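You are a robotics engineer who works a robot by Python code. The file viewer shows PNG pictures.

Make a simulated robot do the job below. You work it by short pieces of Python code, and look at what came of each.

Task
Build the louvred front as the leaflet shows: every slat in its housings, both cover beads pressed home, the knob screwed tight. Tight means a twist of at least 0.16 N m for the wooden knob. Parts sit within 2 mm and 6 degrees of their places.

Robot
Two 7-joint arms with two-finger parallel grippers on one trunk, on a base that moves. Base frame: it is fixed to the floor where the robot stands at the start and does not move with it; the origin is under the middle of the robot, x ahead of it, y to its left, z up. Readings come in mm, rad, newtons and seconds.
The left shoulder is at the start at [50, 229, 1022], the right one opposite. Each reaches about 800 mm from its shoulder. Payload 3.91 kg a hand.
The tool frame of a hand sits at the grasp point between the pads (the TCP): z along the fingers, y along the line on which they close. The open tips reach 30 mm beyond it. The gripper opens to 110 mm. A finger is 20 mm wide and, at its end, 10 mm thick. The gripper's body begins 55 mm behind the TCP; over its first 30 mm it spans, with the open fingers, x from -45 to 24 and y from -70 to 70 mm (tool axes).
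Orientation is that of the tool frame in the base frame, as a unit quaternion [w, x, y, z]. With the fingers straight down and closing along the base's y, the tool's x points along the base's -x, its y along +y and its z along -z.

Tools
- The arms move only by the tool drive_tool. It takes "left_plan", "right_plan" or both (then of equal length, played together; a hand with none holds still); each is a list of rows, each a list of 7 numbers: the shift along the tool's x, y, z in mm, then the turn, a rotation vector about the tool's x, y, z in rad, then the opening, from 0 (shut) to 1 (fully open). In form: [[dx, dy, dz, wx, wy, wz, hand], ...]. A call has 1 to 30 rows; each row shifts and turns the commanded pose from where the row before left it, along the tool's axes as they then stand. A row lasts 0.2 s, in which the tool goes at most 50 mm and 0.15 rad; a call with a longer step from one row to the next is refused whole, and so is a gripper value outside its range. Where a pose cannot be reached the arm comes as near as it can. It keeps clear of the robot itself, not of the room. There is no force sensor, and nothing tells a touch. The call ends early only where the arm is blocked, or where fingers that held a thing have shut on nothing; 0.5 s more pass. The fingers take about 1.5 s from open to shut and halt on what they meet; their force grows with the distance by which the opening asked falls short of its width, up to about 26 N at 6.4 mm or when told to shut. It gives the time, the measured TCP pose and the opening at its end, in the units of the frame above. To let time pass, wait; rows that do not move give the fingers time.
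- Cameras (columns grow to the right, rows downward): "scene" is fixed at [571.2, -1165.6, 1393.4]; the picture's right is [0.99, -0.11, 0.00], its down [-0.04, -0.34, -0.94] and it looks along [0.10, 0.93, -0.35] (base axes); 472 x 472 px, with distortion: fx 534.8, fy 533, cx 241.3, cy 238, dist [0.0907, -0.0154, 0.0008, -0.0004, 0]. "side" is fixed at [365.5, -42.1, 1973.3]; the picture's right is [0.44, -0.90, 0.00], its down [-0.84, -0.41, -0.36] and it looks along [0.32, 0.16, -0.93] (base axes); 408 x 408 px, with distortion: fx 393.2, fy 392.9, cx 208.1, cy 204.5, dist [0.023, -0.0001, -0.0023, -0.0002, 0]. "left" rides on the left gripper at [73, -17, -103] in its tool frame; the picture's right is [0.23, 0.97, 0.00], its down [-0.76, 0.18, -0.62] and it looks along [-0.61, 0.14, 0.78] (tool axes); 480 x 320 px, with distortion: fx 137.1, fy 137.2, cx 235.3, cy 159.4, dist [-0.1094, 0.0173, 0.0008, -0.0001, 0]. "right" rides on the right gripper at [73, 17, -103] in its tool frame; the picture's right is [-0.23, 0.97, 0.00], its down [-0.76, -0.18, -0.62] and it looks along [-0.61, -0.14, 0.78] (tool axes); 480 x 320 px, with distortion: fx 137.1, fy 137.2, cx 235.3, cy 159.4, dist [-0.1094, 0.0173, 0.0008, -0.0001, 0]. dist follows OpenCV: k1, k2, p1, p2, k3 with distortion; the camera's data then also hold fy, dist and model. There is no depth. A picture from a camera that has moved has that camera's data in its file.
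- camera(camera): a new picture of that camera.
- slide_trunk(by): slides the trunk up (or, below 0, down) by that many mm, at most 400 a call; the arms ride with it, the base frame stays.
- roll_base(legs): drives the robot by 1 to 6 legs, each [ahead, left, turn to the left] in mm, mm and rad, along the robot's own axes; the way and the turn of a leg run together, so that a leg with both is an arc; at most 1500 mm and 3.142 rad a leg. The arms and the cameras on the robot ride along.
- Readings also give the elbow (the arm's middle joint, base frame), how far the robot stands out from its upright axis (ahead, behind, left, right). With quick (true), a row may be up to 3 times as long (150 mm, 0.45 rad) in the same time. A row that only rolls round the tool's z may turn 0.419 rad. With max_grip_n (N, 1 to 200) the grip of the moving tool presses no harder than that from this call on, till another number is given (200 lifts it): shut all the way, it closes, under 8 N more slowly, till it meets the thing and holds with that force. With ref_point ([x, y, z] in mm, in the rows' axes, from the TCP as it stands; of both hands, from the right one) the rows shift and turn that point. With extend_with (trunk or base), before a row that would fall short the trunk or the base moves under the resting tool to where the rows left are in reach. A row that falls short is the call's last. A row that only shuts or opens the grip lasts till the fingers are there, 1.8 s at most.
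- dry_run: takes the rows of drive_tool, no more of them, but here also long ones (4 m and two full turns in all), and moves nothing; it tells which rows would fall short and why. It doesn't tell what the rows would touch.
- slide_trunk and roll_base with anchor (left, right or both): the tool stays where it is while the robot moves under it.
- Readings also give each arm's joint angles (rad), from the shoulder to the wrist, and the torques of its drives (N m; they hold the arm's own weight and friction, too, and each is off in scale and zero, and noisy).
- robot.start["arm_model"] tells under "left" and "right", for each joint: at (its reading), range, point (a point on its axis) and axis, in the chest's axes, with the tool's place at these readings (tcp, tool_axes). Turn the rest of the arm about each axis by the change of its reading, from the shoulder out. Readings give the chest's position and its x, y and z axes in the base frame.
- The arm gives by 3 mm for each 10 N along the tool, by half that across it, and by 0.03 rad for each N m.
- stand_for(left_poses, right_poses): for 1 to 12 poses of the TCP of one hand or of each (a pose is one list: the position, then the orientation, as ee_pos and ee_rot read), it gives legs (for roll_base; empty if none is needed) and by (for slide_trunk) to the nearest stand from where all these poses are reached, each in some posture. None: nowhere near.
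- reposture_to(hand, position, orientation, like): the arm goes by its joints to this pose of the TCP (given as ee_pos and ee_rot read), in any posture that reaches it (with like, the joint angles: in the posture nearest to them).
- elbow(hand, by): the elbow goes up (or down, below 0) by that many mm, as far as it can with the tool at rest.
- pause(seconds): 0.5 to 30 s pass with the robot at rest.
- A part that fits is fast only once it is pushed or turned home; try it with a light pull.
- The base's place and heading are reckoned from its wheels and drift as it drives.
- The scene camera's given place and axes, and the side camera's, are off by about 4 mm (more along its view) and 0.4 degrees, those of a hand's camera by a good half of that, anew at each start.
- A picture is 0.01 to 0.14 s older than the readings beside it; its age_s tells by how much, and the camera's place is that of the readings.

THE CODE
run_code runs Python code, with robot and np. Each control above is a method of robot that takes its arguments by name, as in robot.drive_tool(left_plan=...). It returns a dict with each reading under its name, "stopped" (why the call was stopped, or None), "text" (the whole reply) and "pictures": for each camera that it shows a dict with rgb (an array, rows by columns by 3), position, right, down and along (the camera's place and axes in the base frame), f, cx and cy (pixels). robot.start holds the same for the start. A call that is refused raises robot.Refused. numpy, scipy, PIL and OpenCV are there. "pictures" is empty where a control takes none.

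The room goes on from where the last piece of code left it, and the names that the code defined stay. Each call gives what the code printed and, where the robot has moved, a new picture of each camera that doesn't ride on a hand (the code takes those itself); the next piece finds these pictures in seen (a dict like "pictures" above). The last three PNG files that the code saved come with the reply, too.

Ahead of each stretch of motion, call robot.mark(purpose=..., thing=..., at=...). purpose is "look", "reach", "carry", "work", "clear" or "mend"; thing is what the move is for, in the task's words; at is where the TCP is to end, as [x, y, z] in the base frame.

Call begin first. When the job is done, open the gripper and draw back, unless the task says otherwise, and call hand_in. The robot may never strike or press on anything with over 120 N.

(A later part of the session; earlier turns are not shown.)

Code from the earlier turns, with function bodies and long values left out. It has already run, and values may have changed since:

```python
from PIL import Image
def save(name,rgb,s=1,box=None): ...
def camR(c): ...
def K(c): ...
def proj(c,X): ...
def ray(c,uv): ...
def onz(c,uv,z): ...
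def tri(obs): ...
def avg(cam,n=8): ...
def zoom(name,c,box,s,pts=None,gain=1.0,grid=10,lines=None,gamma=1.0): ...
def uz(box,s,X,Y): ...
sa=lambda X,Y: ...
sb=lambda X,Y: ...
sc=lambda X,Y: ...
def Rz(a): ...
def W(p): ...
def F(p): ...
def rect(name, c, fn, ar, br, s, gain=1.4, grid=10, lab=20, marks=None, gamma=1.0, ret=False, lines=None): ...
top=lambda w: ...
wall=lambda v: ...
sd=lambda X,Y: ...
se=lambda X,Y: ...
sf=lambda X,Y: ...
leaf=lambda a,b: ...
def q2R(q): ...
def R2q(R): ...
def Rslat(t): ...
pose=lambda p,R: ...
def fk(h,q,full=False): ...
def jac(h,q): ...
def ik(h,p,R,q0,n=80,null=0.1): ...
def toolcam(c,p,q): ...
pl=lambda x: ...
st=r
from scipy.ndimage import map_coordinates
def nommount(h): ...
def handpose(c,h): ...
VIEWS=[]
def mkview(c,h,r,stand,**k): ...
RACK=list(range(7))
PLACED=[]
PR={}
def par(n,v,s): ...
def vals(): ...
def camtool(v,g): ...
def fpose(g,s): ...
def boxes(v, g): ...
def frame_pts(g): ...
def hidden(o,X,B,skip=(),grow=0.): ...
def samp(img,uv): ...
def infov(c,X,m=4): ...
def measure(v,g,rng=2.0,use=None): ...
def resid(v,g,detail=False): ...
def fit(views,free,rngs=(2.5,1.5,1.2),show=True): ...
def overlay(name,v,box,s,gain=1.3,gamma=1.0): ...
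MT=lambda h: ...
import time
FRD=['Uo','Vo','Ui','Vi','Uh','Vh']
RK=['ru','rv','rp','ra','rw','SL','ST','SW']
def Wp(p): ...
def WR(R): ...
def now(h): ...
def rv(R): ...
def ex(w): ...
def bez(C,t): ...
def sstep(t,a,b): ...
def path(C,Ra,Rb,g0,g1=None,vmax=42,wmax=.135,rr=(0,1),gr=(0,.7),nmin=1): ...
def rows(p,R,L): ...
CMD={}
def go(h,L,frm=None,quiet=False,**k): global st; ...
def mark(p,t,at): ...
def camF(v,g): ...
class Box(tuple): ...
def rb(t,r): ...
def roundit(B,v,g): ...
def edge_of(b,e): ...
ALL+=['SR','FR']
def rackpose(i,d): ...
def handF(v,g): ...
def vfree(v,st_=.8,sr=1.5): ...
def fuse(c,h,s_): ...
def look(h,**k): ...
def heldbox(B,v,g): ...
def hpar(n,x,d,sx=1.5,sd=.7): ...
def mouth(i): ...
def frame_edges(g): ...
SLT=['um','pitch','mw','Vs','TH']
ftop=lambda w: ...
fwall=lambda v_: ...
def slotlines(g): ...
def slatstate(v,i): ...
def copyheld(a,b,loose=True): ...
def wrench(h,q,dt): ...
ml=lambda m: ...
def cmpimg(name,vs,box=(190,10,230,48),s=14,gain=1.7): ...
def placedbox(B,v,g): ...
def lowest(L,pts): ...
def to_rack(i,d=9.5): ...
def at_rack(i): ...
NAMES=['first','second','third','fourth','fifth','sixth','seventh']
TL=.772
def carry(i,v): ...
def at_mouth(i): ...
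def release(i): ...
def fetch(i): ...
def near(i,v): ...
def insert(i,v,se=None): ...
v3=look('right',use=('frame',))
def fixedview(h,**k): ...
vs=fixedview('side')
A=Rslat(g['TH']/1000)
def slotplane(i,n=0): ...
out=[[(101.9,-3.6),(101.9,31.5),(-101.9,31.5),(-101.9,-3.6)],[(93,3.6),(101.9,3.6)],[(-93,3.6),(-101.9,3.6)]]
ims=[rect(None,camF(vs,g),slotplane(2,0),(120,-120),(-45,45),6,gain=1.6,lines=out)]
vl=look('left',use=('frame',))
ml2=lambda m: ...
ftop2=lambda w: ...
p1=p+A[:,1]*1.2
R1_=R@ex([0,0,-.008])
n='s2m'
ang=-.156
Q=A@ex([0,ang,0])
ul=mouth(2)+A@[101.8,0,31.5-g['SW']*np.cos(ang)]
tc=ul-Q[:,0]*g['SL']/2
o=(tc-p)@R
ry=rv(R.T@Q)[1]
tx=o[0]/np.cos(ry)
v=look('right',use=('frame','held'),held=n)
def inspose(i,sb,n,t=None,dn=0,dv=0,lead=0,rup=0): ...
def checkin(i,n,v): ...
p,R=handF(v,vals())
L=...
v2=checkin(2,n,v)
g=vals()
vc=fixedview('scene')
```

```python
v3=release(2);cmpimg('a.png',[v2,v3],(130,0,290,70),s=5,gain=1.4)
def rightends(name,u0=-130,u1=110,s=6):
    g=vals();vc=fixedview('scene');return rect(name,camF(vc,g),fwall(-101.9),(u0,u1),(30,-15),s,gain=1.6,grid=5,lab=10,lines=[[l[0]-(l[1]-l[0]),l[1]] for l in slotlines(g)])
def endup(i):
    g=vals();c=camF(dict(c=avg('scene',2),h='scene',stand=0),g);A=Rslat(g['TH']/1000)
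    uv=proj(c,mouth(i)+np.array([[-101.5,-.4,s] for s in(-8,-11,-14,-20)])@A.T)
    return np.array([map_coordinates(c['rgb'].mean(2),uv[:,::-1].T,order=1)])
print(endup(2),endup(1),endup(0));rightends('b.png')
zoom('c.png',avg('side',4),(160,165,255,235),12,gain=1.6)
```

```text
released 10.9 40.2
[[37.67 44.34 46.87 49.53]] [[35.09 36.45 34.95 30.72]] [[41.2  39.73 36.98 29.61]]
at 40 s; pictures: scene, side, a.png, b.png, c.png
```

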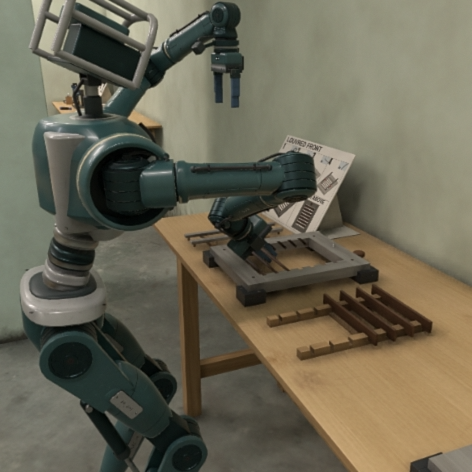

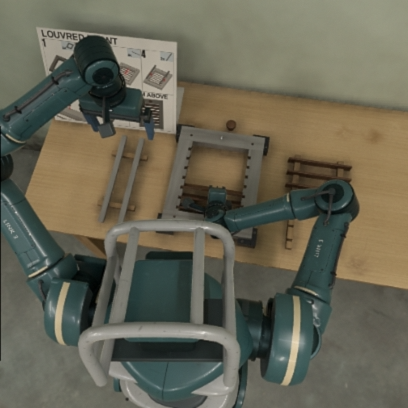

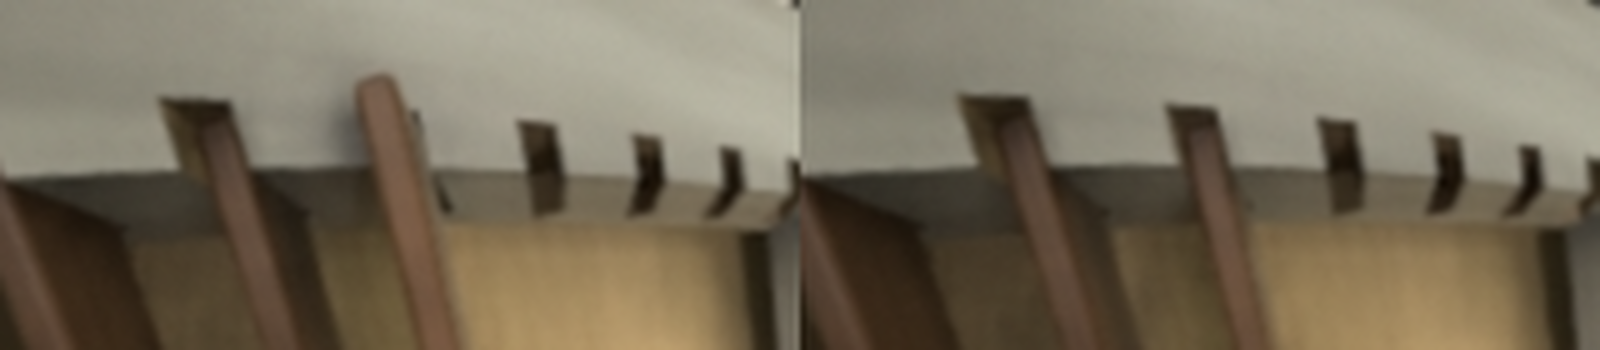

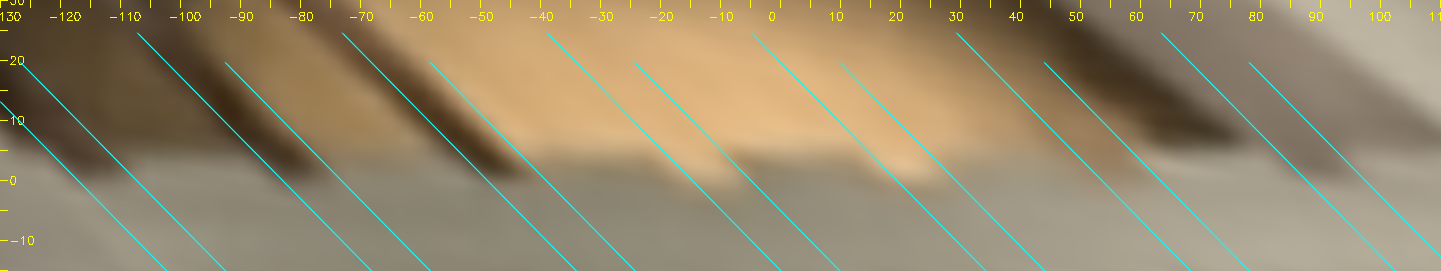

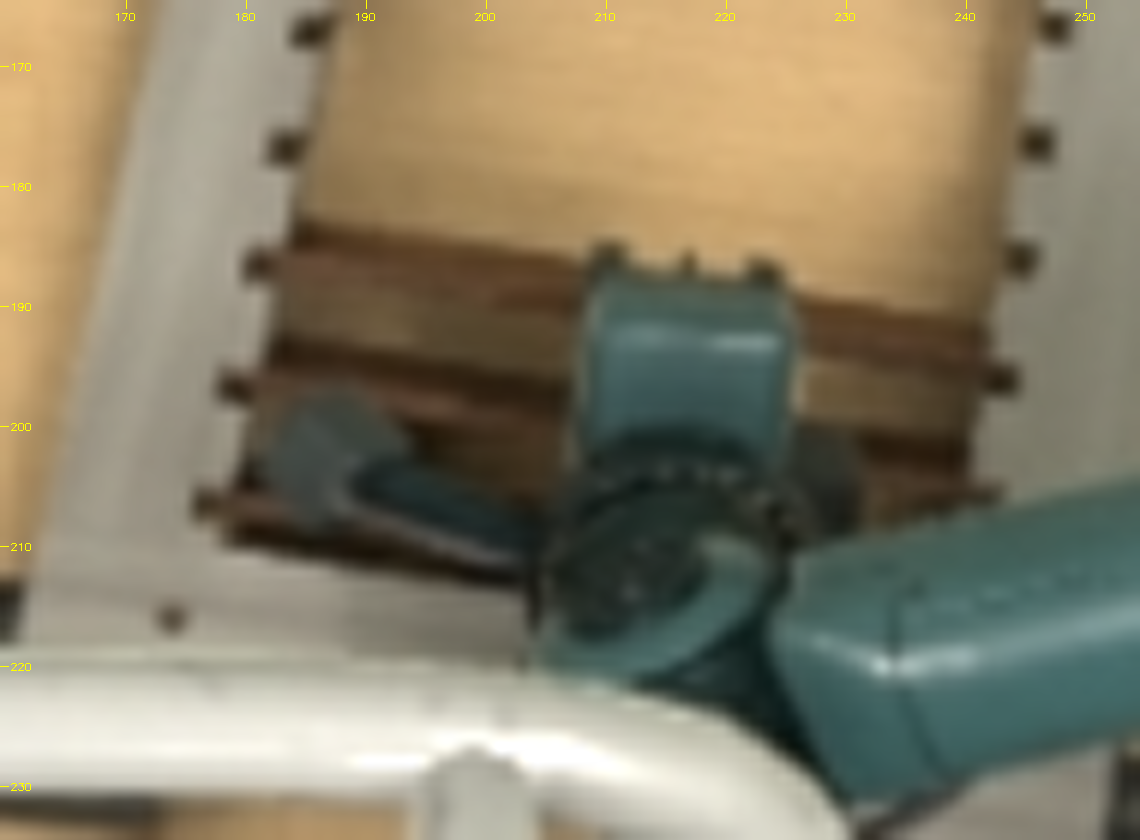

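```python
def carry(i,v):
    n='s%d'%i;p,R=handF(v,vals());pg,Rg=rackpose(i,9.5)
    R2=R@ex([0,0,rv(R.T@Rg)[2]]);p2=np.array([pg[0],p[1],p[2]])
    go('right',[(p2,R2,20),(p2,R2,0)],frm=(p,R),quiet=True)
    print('grip',st['right_width']);assert 4.5<st['right_width']<7.5
    RACK.remove(i);pe,Re=inspose(i,-21,n,TL,3.6,-2.2,9,.8);p1=p2+[0,0,24];ph=pe+[-14,0,32]
    L=[(p2+[0,0,8],R2,0),(p1,R2,0)]+path([p1,p1+[0,0,75],[max(pe[0]+10,-110),-90,115],ph,pe],R2,Re,0,rr=(.2,.92))
    L+=[inspose(i,s,n,TL,dn,dv,9,.8)+(0,) for s,dn,dv in((-15,2.5,-1.9),(-12.5,2,-1.8))]
    print(lowest(L,[[s*102,-3,49] for s in(-1,1)]))
    d=robot.dry_run(right_plan=rows(p2,R2,L))['text'];assert d.startswith('every row'),d
    mark("carry",NAMES[i]+" slat",inspose(i,20,n,TL)[0]);go('right',L)
    return at_mouth(i)
v=fetch(3);assert 7<PR['s3tz'][0]<14
v=carry(3,v);overlay('b.png',v,(20,0,330,190),5,1.3)
```

```text
[(-74, -9, -7), (-89, -12, 8), (-87, -17, 19), (-80, -42, 36), (-72, -76, 47), (-64, -110, 56), (-56, -145, 62), (-47, -182, 66), (-38, -219, 66), (-30, -256, 62), (-22, -291, 49), (-16, -317, 22), (-14, -324, -6), (-14, -325, -19)]
slat top in tool [-0.46 -2.36 22.3 ] cmd err [ 0.41  2.36 -0.3 ] [ 0.35  2.6  -7.01] med 0.12
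grip 5.9
[(-14, -324, -30), (-14, -324, -14), (-15, -321, -1), (-18, -298, 21), (-24, -260, 35), (-30, -219, 43), (-36, -179, 47), (-43, -138, 48), (-49, -99, 47), (-54, -64, 44), (-59, -31, 38), (-60, -4, 25), (-57, 0, 13), (-53, 0, 8), (-52, 0, 5)]
t 47.8 n 15 stop None at [-52.94   2.64  46.29] err(tool) [ 1.78 -0.53 -0.3 ] rot mrad [-0.15 -1.49 -3.97] read-cam [-2.11  0.79  0.84] w 5.9 
   q [1.765, 0.089, -2.131, 1.951, -2.334, 1.358, 0.557] tq [14.02, 0.88, 5.29, -0.5, -0.69, 0.42, 0.06] chest [360.3, 25.0, 1142.6]
v36tx=-0.30(0.19) v36ty=-0.28(0.23) v36tz=-0.59(0.15) v36rx=-2.18(1.12) v36ry=1.52(1.20) v36rz=-0.39(1.11) s3tx=-0.75(0.21) s3ty=0.08(0.17) s3tz=7.59(0.57) s3rx=1.55(7.48) s3ry=-2.84(2.97) s3rz=0.72(2.20)
36 right 185 med 0.11 [-0.06  0.08 -0.15  0.04]
slat lower edge (v,n,s): left [98.96  0.86 -7.08] right [-103.26    2.62  -16.62] lean 44.1
cmd err [ 0.1  -0.26  0.56] [ 0.89 -2.47 -5.22]
at 48 s; pictures: scene, side, b.png
```

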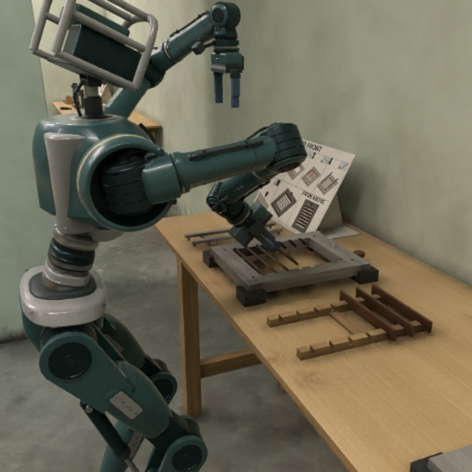

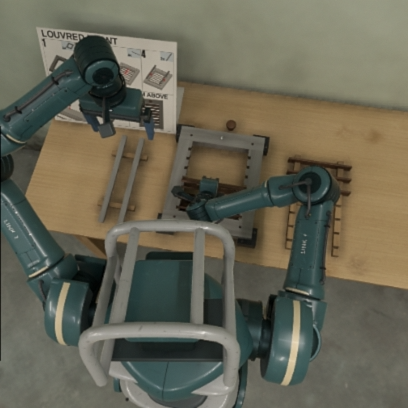

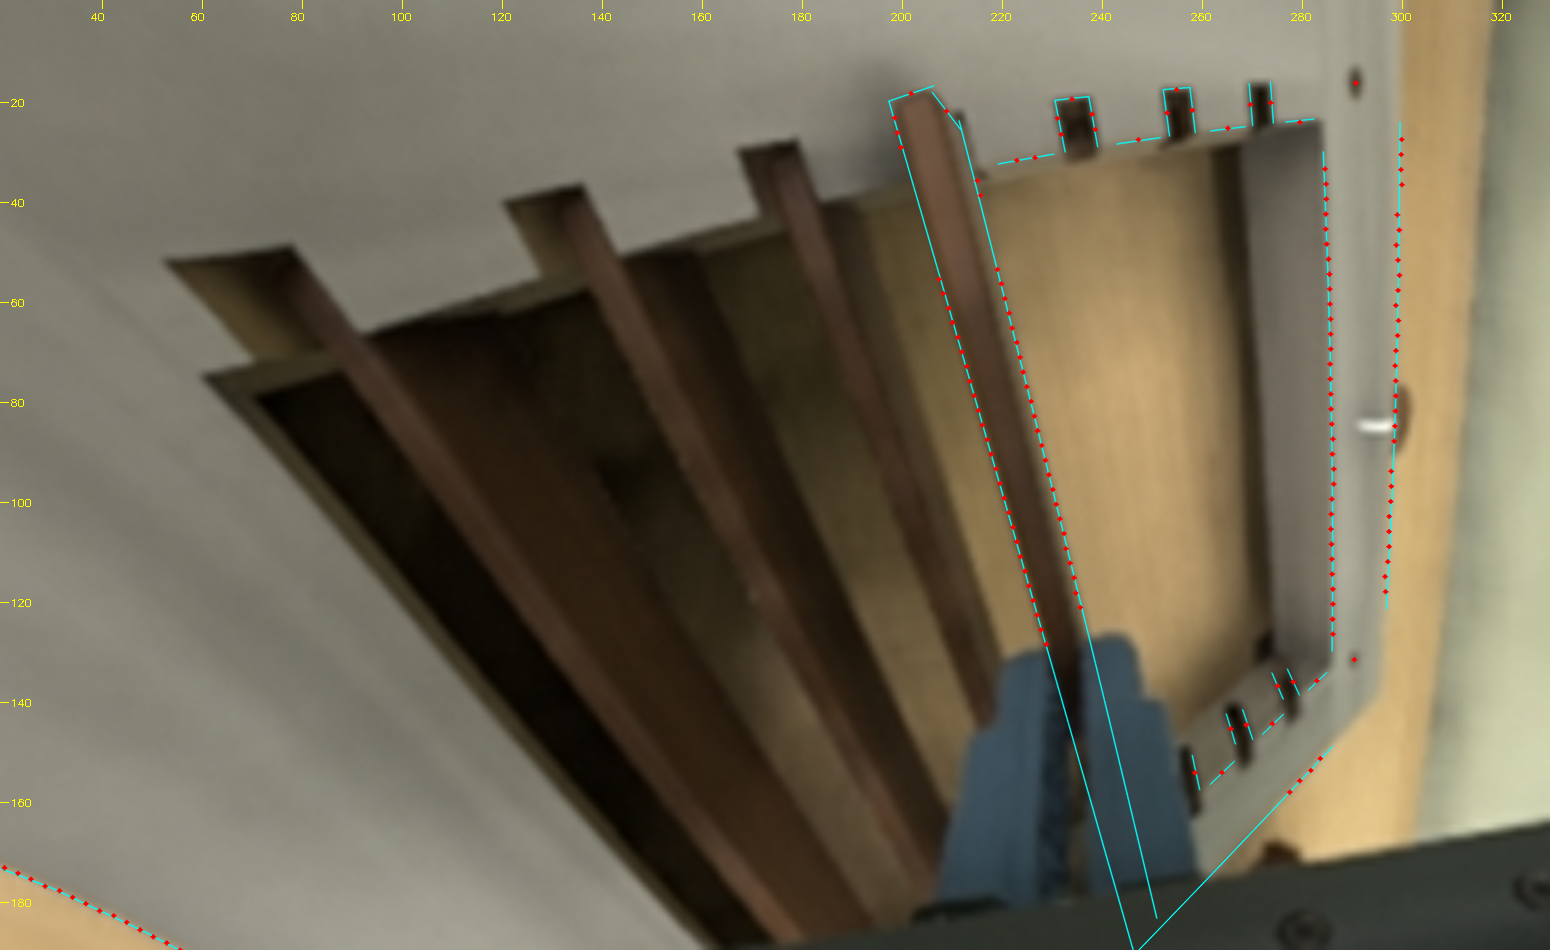

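```python
INS=((-8.5,1.2,-1.7,9,.9),(-4.5,.6,-1.5,9,1.1),(-1.5,.3,-.3,9,1.2),(.5,.3,1.,9,1.2),(4.5,0,1.,7,.6),(8.5,-.4,.7,5,.2),(14,-.3,.4,2,.2),(18,-.2,.3,1,.2))
def insert(i,v):
    n='s%d'%i;p,R=handF(v,vals())
    go('right',[inspose(i,sb,n,TL,dn,dv,ld,ru)+(0,) for sb,dn,dv,ld,ru in INS],frm=(p,R),quiet=True)
    v2=checkin(i,n,v);d=np.abs(v2['c']['rgb'][24:34,202:206]/v2['c']['rgb'][24:34,202:206].mean()-v['c']['rgb'][24:34,202:206]/v['c']['rgb'][24:34,202:206].mean()).mean();print('look diff',round(d,3));return v2
v2=insert(3,v);print(v2['ok']);cmpimg('a.png',[v,v2],(150,5,270,100),s=6,gain=1.4);rightends('b.png')
```

```text
slat lower edge (v,n,s): left [101.15  -0.35  17.88] right [-101.29   -0.35   16.23] lean 44.0
cmd err [-0.16 -0.07 -0.83] [ 0.42 -3.99  0.65] slip [-0.03 -0.02  0.11  1.4   0.76  0.37] wrench [-2.14  1.71  0.68  0.1   0.43 -0.16] w 5.9
look diff 0.02
True
at 50 s; pictures: scene, side, a.png, b.png
```

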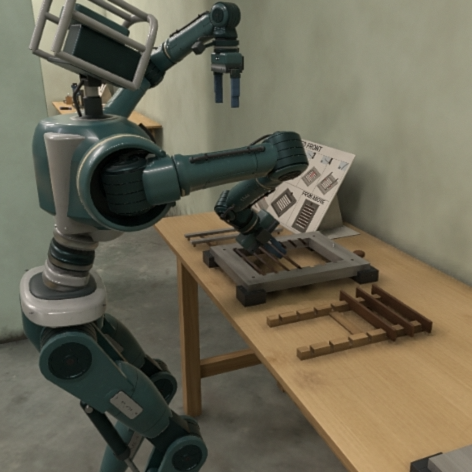

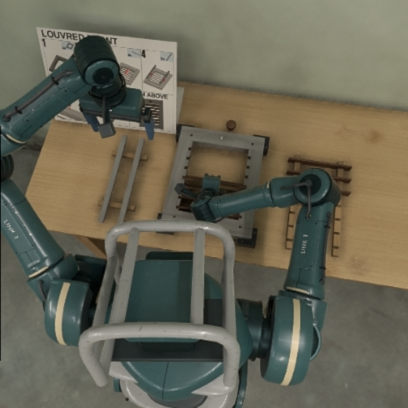

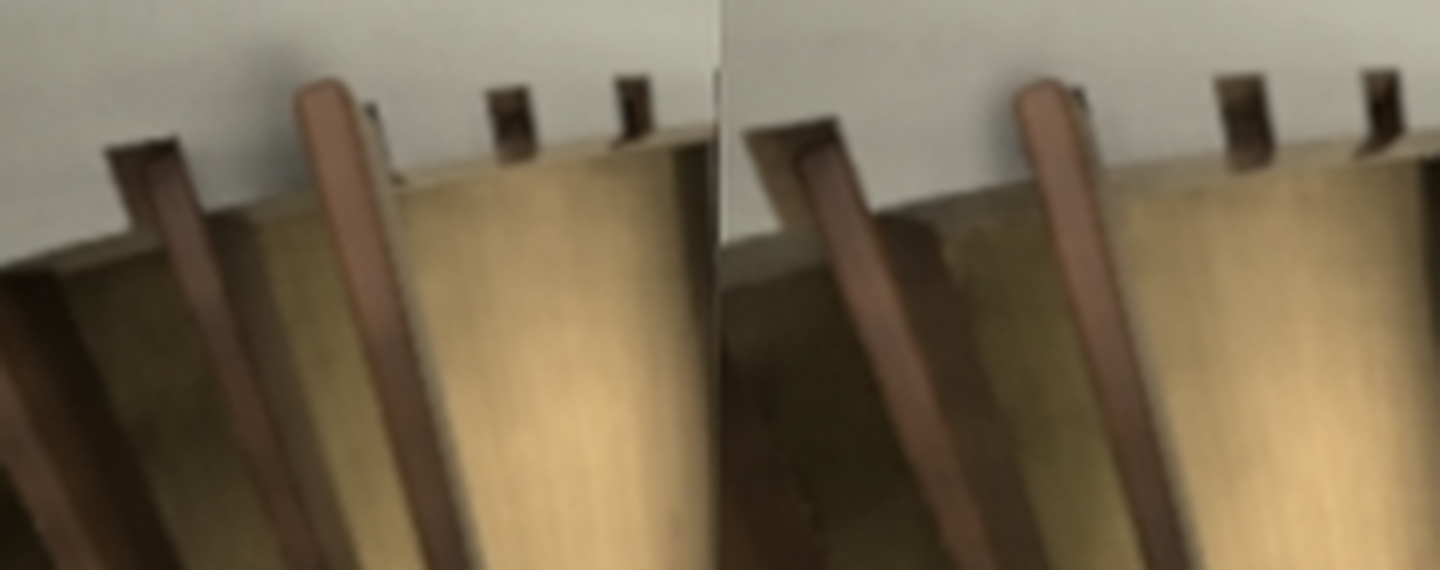

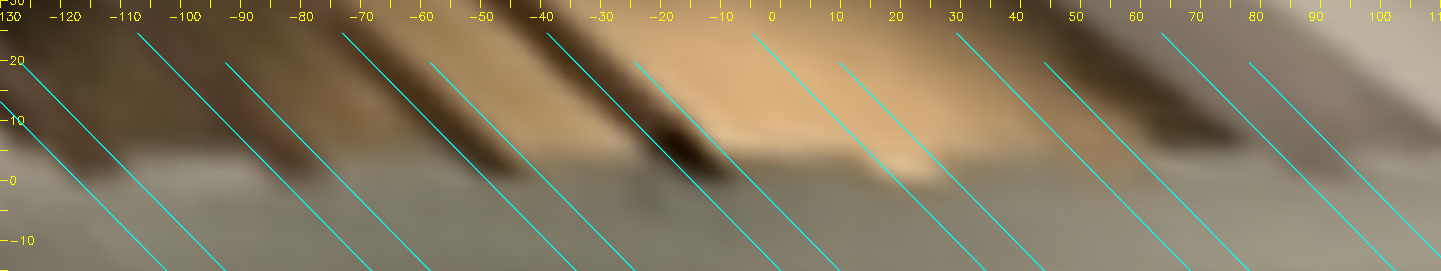

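```python
def fetch(i):
    L=to_rack(i,9.5);d=robot.dry_run(right_plan=rows(*CMD['right'],L))['text'];assert d.startswith('every row'),d
    mark("reach",NAMES[i]+" slat",L[-1][0]);go('right',L);return at_rack(i)
v3=release(3);cmpimg('a.png',[v2,v3],(130,0,290,70),s=5,gain=1.4);assert st['right_width']>8.5
v=fetch(4);assert 6.5<PR['s4tz'][0]<14.5
v=carry(4,v);overlay('b.png',v,(0,0,330,190),4,1.3)
```

```text
released 10.8 50.7
t 54.0 n 14 stop None at [  27.58 -323.95    7.92] err(tool) [ 1.01 -2.75  0.77] rot mrad [-0.6   3.84  6.44] read-cam [0.03 1.52 0.01] w 26.7 
   q [1.707, 0.801, -2.126, 1.368, -1.367, 1.145, -1.065] tq [16.35, -0.76, 5.65, -0.83, -0.15, 0.01, 0.14] chest [359.7, 26.1, 1143.7]
slat top in tool [-0.01  1.8  19.22] cmd err [-0.09 -1.81  1.28] [-0.11  4.77  7.6 ] med 0.1
grip 5.6
[(30, -325, -34), (30, -325, -18), (29, -321, -4), (25, -298, 18), (18, -260, 33), (11, -220, 41), (3, -180, 45), (-3, -139, 46), (-11, -100, 45), (-17, -64, 42), (-22, -32, 36), (-24, -5, 23), (-20, 0, 11), (-17, 0, 6), (-16, 0, 3)]
t 58.4 n 15 stop None at [-17.75  -0.15  43.47] err(tool) [-0.38 -1.75 -0.5 ] rot mrad [ 3.1   1.23 -5.03] read-cam [-0.08  0.52 -0.94] w 5.6 
   q [1.784, 0.089, -2.168, 1.845, -2.313, 1.244, 0.494] tq [14.44, 0.55, 5.54, -1.16, -0.55, 0.37, 0.03] chest [359.6, 25.4, 1141.3]
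v41tx=0.00(0.23) v41ty=-0.15(0.22) v41tz=-0.35(0.10) v41rx=-1.87(1.30) v41ry=1.54(1.20) v41rz=0.10(1.26) s4tx=-0.02(0.21) s4ty=0.09(0.17) s4tz=10.74(0.57) s4rx=-1.88(7.50) s4ry=-4.95(2.97) s4rz=2.37(2.19)
41 right 172 med 0.12 [-0.03  0.   -0.12  0.08]
slat lower edge (v,n,s): left [98.8  -0.66 -8.2 ] right [-103.43    1.12  -17.21] lean 44.1
cmd err [-0.49 -1.75 -0.2 ] [ 3.75  0.06 -7.01]
at 58 s; pictures: scene, side, a.png, b.png
```

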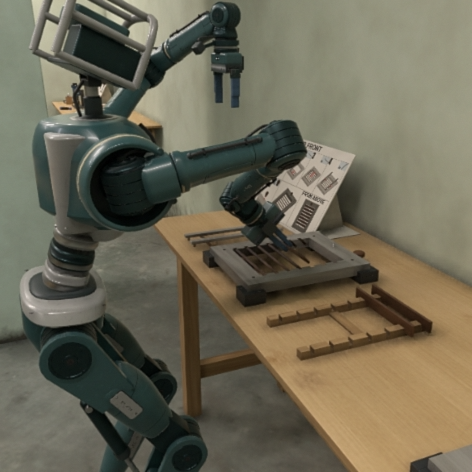

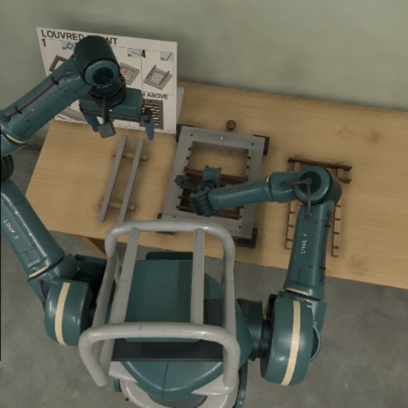

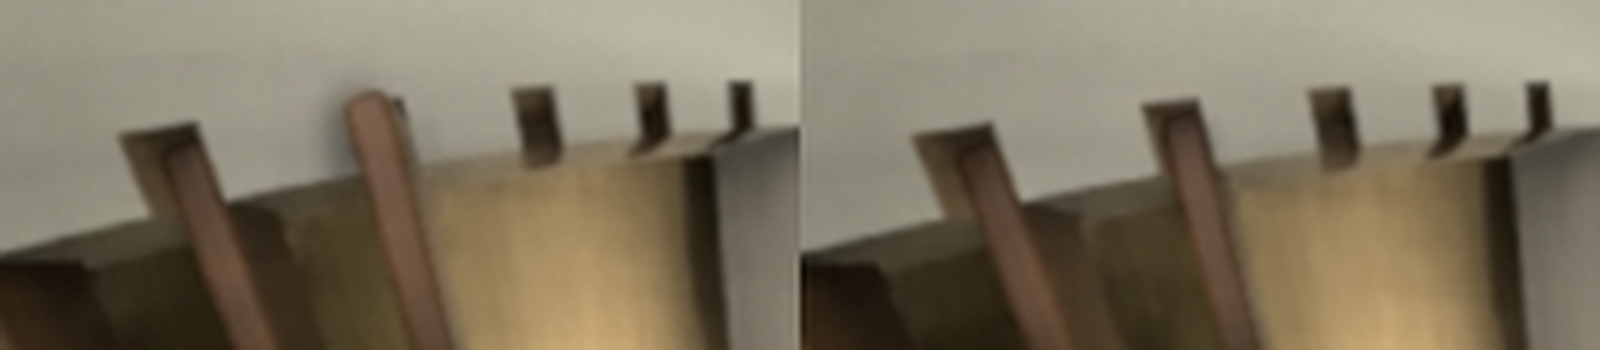

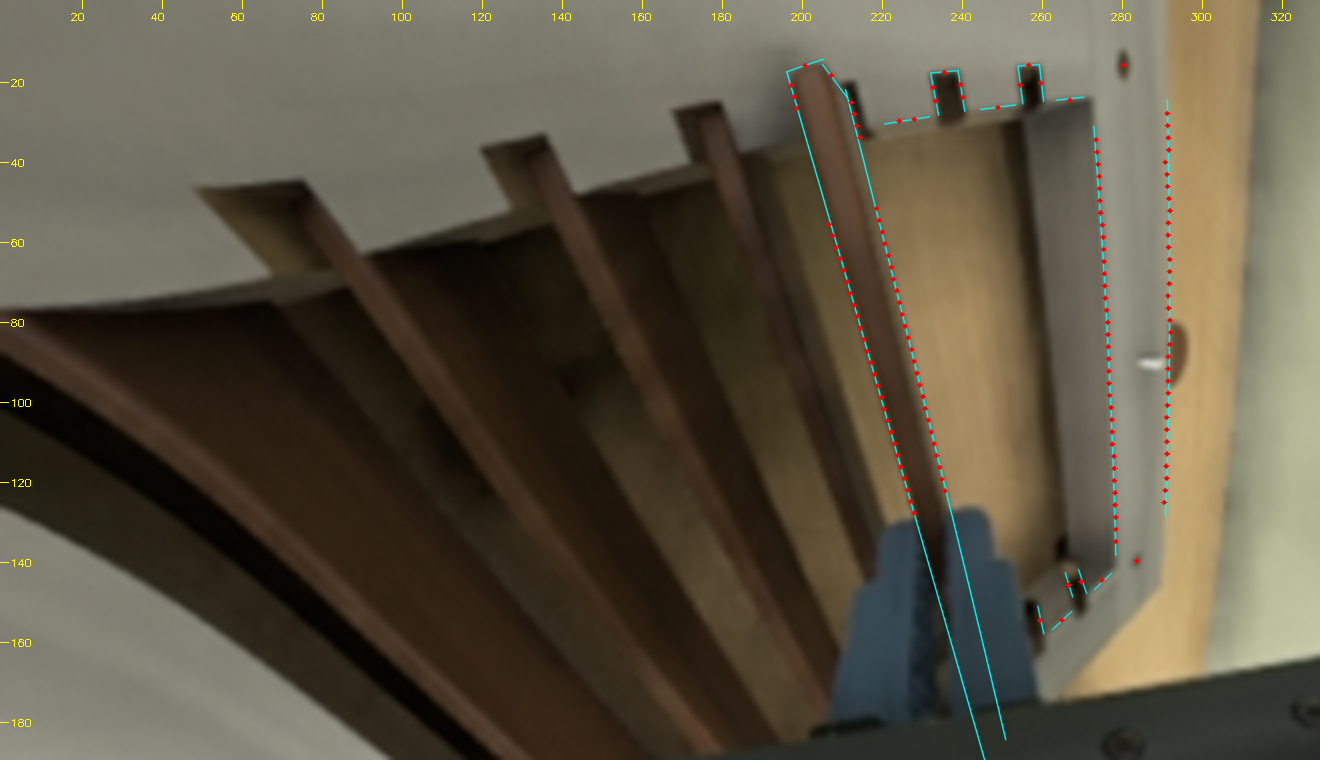

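```python
v2=insert(4,v);i1=rightends(None);assert v2['ok']
v3=release(4);i2=rightends(None);cmpimg('a.png',[v2,v3],(130,0,290,70),s=5,gain=1.4);Image.fromarray(np.vstack([i1,i2])).save('c.png');assert st['right_width']>8.5
v=fetch(5);assert 6.5<PR['s5tz'][0]<14.5
v=carry(5,v);overlay('b.png',v,(0,0,330,190),4,1.3)
```

```text
slat lower edge (v,n,s): left [101.64  -0.15  17.77] right [-100.8    -0.54   16.02] lean 44.6
cmd err [ 0.41 -0.28 -0.91] [-3.83 -4.87  3.56] slip [-0.09 -0.06  0.19 -0.66  1.14 -0.66] wrench [ 1.43 -0.13  0.76 -0.21 -0.29 -0.1 ] w 5.6
look diff 0.019
released 10.7 60.9
t 64.3 n 14 stop None at [  74.95 -323.33    7.15] err(tool) [ 1.62 -0.45  1.54] rot mrad [-4.58  5.28 -1.94] read-cam [-0.05  1.83  0.35] w 26.9 
   q [1.653, 0.658, -2.105, 1.091, -1.267, 1.173, -1.213] tq [17.81, -0.17, 4.96, -1.34, -0.12, 0.02, 0.1] chest [359.5, 25.5, 1141.3]
slat top in tool [-0.23  0.1  18.67] cmd err [ 0.12 -0.17  1.83] [-3.78  5.57  0.9 ] med 0.1
grip 5.9
[(75, -324, -34), (75, -324, -18), (74, -321, -5), (69, -298, 17), (61, -260, 32), (52, -221, 41), (43, -180, 45), (34, -139, 46), (25, -100, 45), (18, -65, 42), (12, -31, 36), (10, -5, 23), (13, 0, 10), (16, 0, 5), (18, 0, 3)]
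t 68.6 n 15 stop None at [19.55  2.42 44.56] err(tool) [2.01 1.3  0.27] rot mrad [-0.34 -2.08 -3.93] read-cam [-0.86  0.21  0.46] w 5.8 
   q [1.822, 0.052, -2.227, 1.719, -2.257, 1.121, 0.447] tq [15.32, 0.76, 5.25, -1.7, -0.57, 0.37, 0.03] chest [359.6, 25.4, 1140.8]
v47tx=-0.40(0.28) v47ty=-0.69(0.23) v47tz=-0.00(0.10) v47rx=-2.09(1.45) v47ry=-0.39(1.21) v47rz=-0.39(1.45) s5tx=-0.31(0.21) s5ty=0.09(0.18) s5tz=11.28(0.57) s5rx=0.54(9.00) s5ry=-5.86(2.97) s5rz=1.56(2.22)
47 right 142 med 0.16 [ 0.07  0.1  -0.17  0.04]
slat lower edge (v,n,s): left [99.54  2.22 -7.09] right [-102.66    3.79  -16.93] lean 44.3
cmd err [0.52 0.88 0.43] [-1.04 -3.92 -5.13]
at 69 s; pictures: scene, side, a.png, c.png, b.png
```

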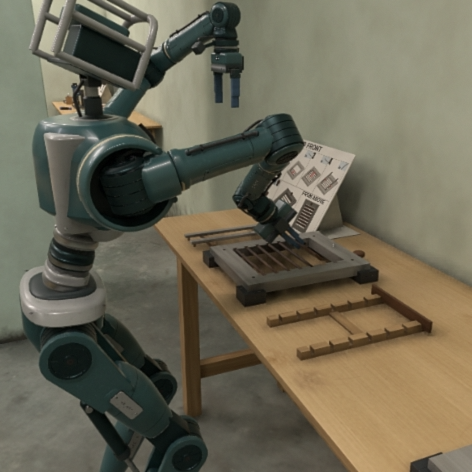

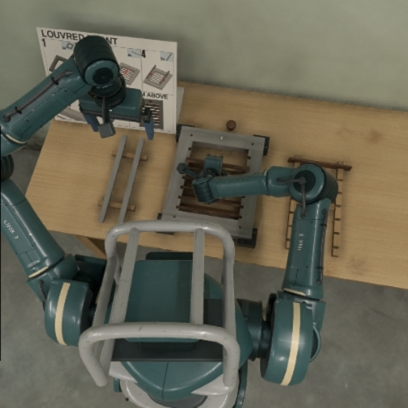

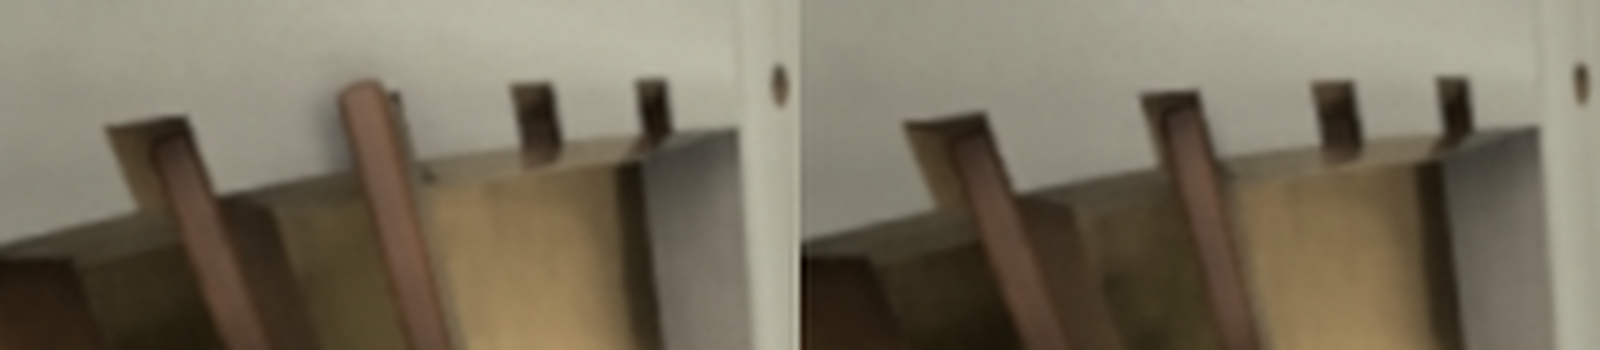

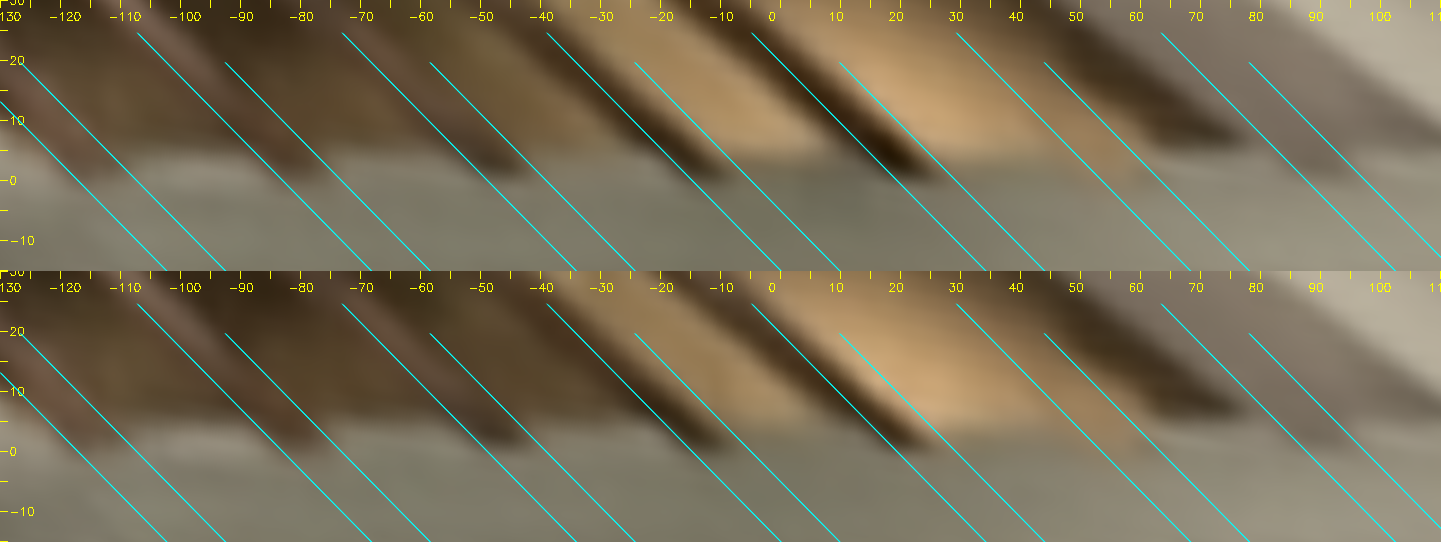

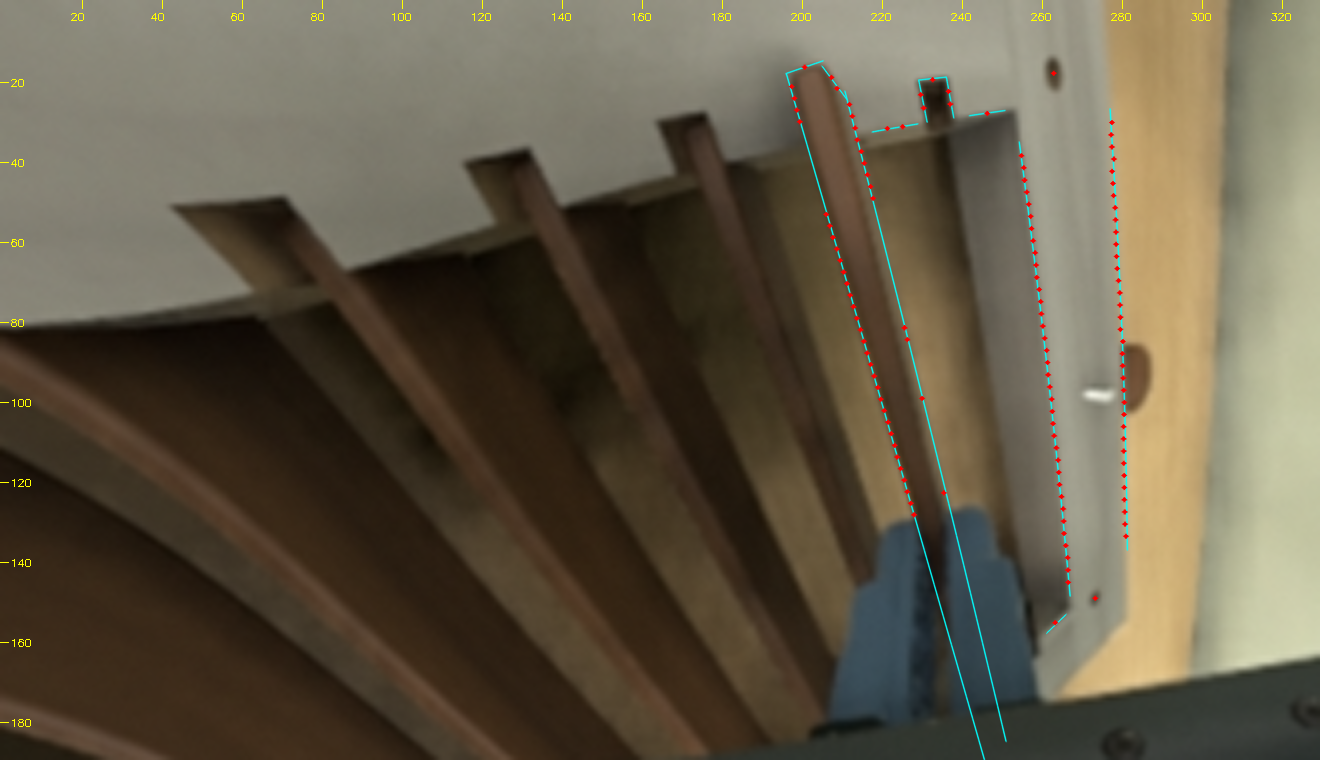

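```python
_measure=measure
def measure(v,g,rng=2.0,use=None):
    pl=v['placed'];v['placed']=[];_measure(v,g,rng,use);v['placed']=pl
    def keep(k):
        if k[0]!='F': return True
        k=k[1]
        if k[0] in('ml','mu','iv') and k[2] in pl: return False
        if k[0] in('m0','m1','m2') and k[2] in pl and v['h']=='right' and k[1]==-1: return False
        return True
    v['meas']=[m for m in v['meas'] if keep(m[0])]
good=[x for x in VIEWS if x['id']<=10 or x['id'] in(15,19,36,41,47) or (x['h']=='right' and x['held'] is None and x.get('use')==('frame',) and x['id'] not in(24,))]
print([x['id'] for x in good])
VF=sum([vfree(x,.6,1.3) for x in good if x['id']>=6],[])+sum([vfree(VIEWS[i],1,1.6) for i in(2,3)],[])
t0=time.time();old=vals()
fit(good,ALL+SLT+VF+sum([MT('s%d'%i) for i in range(6)],[]),(1.3,1.0),False);print(time.time()-t0);g=vals()
print(' '.join('%s=%.2f>%.2f'%(k,old[k],g[k]) for k in MT('right')+['X1','Y1','A1','Z']+FRD+RK+SLT))
slatstate(v,5);overlay('a.png',v,(0,0,330,190),4,1.3)
```

```text
[0, 1, 2, 3, 4, 5, 6, 7, 8, 9, 10, 13, 15, 17, 19, 33, 36, 39, 41, 44, 47]
22.394195795059204
righttx=-0.84>-0.56 rightty=-0.10>-0.42 righttz=1.02>0.97 rightrx=-1.70>-3.41 rightry=-9.44>-9.90 rightrz=0.33>-1.76 X1=840.39>841.03 Y1=164.23>165.15 A1=277.75>279.09 Z=846.59>846.79 Uo=173.38>173.75 Vo=138.10>138.39 Ui=122.91>123.26 Vi=93.01>93.13 Uh=143.00>143.54 Vh=100.61>100.83 ru=-14.75>-15.68 rv=-325.00>-325.39 rp=45.07>45.12 ra=-0.95>-0.54 rw=-11.81>-11.77 SL=202.44>202.51 ST=6.68>6.64 SW=28.28>28.33 um=-9.82>-10.03 pitch=34.13>34.16 mw=9.80>10.70 Vs=101.90>102.14 TH=777.02>778.43
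slat lower edge (v,n,s): left [99.6   2.12 -7.76] right [-102.68    3.56  -17.29] lean 44.2
at 69 s; pictures: a.png
```

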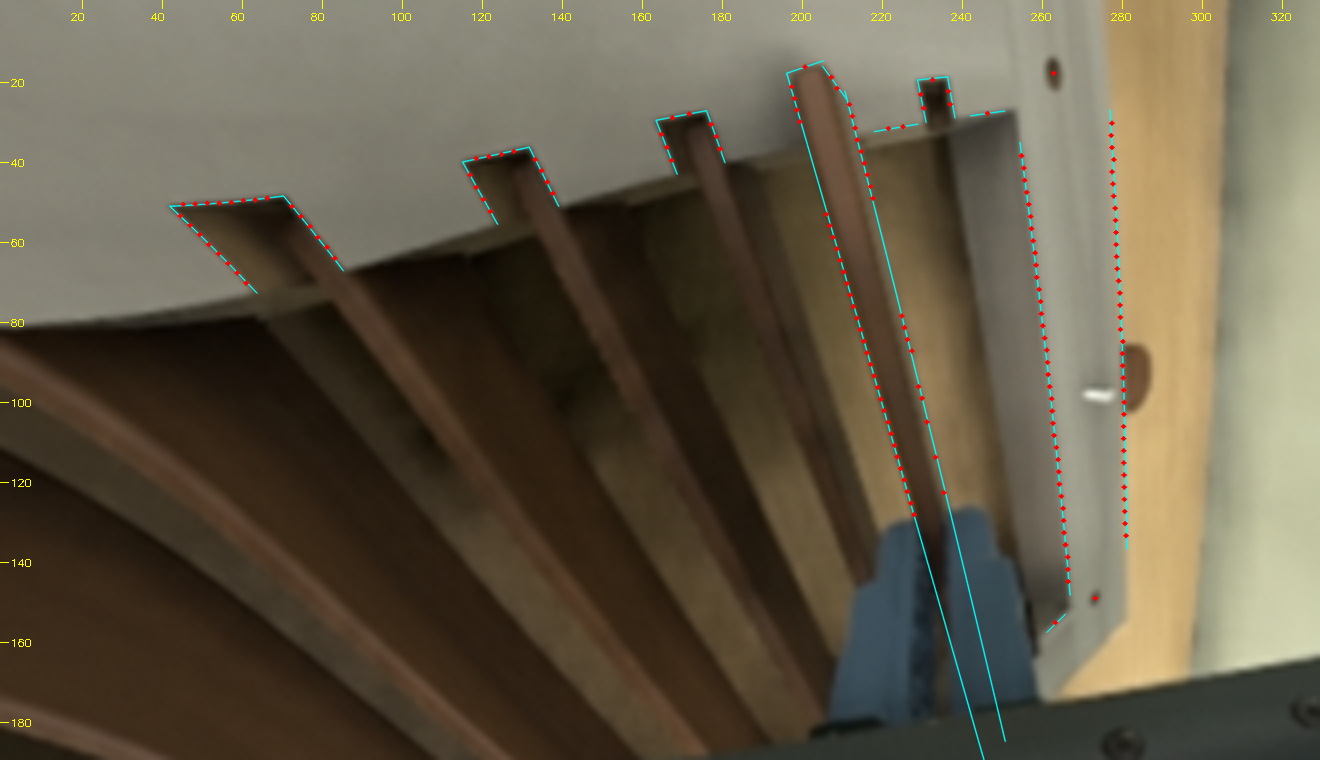

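```python
v2=insert(5,v);i1=rightends(None);assert v2['ok']
v3=release(5);i2=rightends(None);cmpimg('a.png',[v2,v3],(130,0,290,70),s=5,gain=1.4);Image.fromarray(np.vstack([i1,i2])).save('c.png');assert st['right_width']>8.5
v=fetch(6);assert 6.5<PR['s6tz'][0]<14.5
v=carry(6,v);overlay('b.png',v,(0,0,330,190),4,1.3)
```

```text
slat lower edge (v,n,s): left [101.38  -2.24  17.9 ] right [-101.13   -2.78   17.91] lean 39.5
cmd err [-0.45  0.07 -0.15] [5.12 4.04 4.58] slip [ 0.05 -0.   -0.17 75.65  0.97 -0.74] wrench [ 0.93  0.46  0.83  0.08  0.28 -0.05] w 5.8
look diff 0.015
released 10.7 71.1
t 74.5 n 14 stop None at [ 118.2  -323.67    7.78] err(tool) [ 1.91 -1.49  0.97] rot mrad [0.8  6.1  3.11] read-cam [-1.82 -0.02 -0.64] w 27.1 
   q [1.559, 0.483, -2.046, 0.714, -1.196, 1.255, -1.395] tq [19.15, 0.22, 3.78, -1.77, -0.08, 0.01, 0.12] chest [360.3, 26.0, 1142.1]
slat top in tool [-0.04  1.54 18.83] cmd err [-0.08 -1.51  1.67] [1.3  5.98 3.54] med 0.1
grip 5.9
[(119, -325, -34), (119, -325, -18), (118, -322, -4), (112, -299, 17), (102, -261, 32), (92, -221, 41), (81, -181, 45), (71, -140, 46), (61, -101, 45), (53, -65, 42), (46, -32, 36), (44, -5, 23), (47, 0, 10), (50, 0, 5), (52, 0, 3)]
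t 78.5 n 15 stop None at [50.26 -0.01 43.27] err(tool) [-0.25 -1.96 -0.78] rot mrad [-1.47  1.4  -5.02] read-cam [ 1.16 -0.4   0.48] w 5.8 
   q [1.796, 0.047, -2.231, 1.595, -2.234, 1.051, 0.356] tq [16.31, 0.35, 5.18, -1.96, -0.72, 0.34, 0.08] chest [360.4, 26.0, 1141.8]
v53tx=0.60(0.10) v53ty=-0.38(0.08) v53tz=1.16(0.09) v53rx=0.01(1.20) v53ry=-1.26(0.79) v53rz=0.84(0.67) s6tx=0.61(0.21) s6ty=0.05(0.19) s6tz=11.32(0.57) s6rx=-13.96(7.51) s6ry=-5.79(2.97) s6rz=2.52(2.04)
53 right 191 med 0.11 [ 0.02 -0.03  0.03  0.06]
slat lower edge (v,n,s): left [99.92  1.2  -8.47] right [-102.38    2.54  -17.54] lean 45.2
cmd err [-0.07 -0.67 -0.37] [-2.15 -0.62 -4.93]
at 79 s; pictures: scene, side, a.png, c.png, b.png
```

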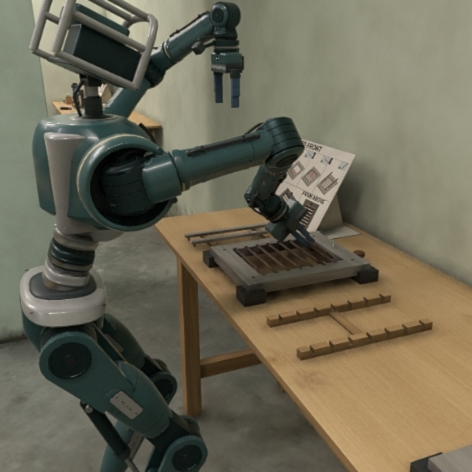

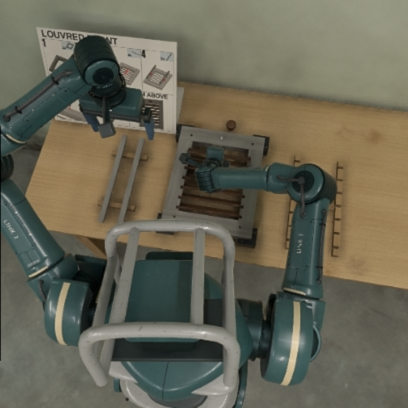

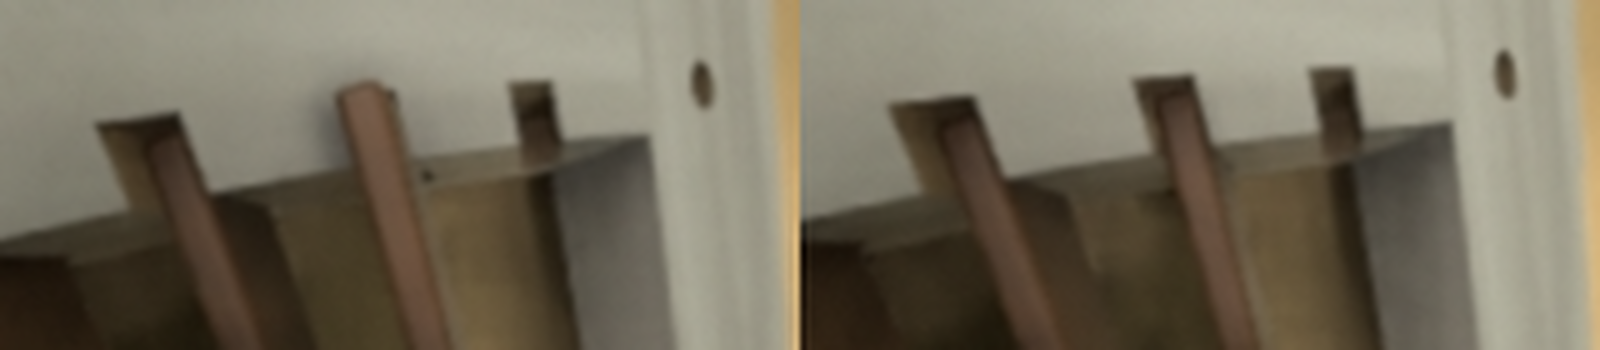

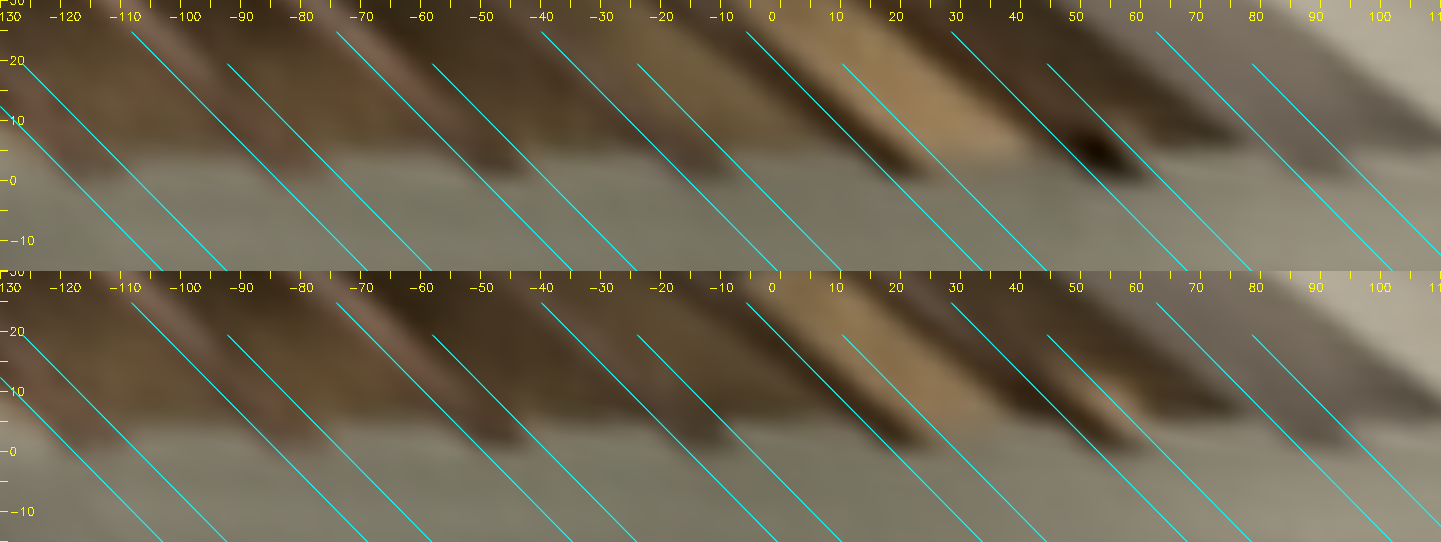

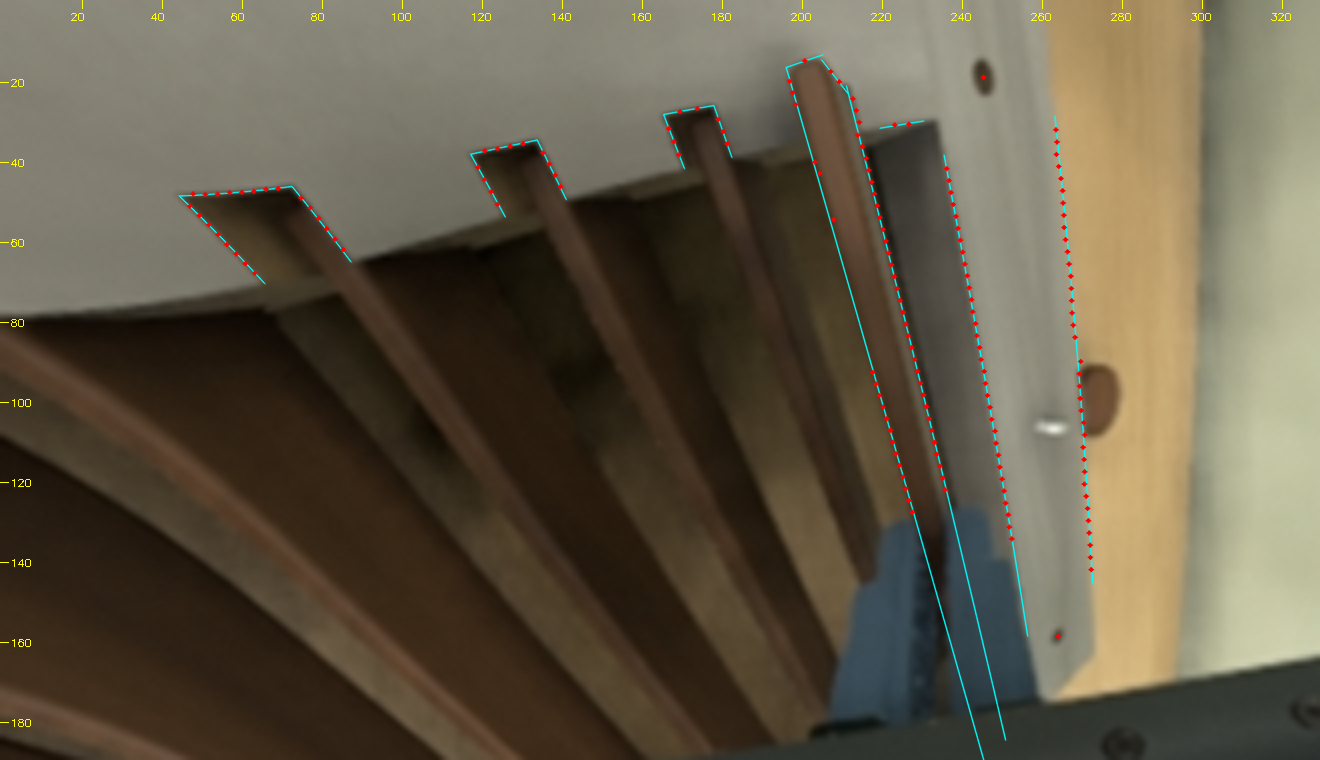

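```python
PR['s6rx'][0]=-3
v2=insert(6,v);i1=rightends(None);assert v2['ok']
v3=release(6);i2=rightends(None);cmpimg('a.png',[v2,v3],(130,0,290,70),s=5,gain=1.4);Image.fromarray(np.vstack([i1,i2])).save('c.png')
zoom('b.png',v3['c'],(0,0,330,190),4,gain=1.5)
```

```text
slat lower edge (v,n,s): left [101.4   -0.16  19.79] right [-101.1    -0.48   18.41] lean 44.1
cmd err [-0.28 -0.05  0.76] [3.65 0.51 0.47] slip [ 0.17  0.13 -0.34  0.92 -2.34  2.13] wrench [ 2.53  2.5   4.21 -0.09 -0.38 -0.03] w 5.8
look diff 0.02
released 10.7 81.3
at 81 s; pictures: scene, side, a.png, c.png, b.png
```

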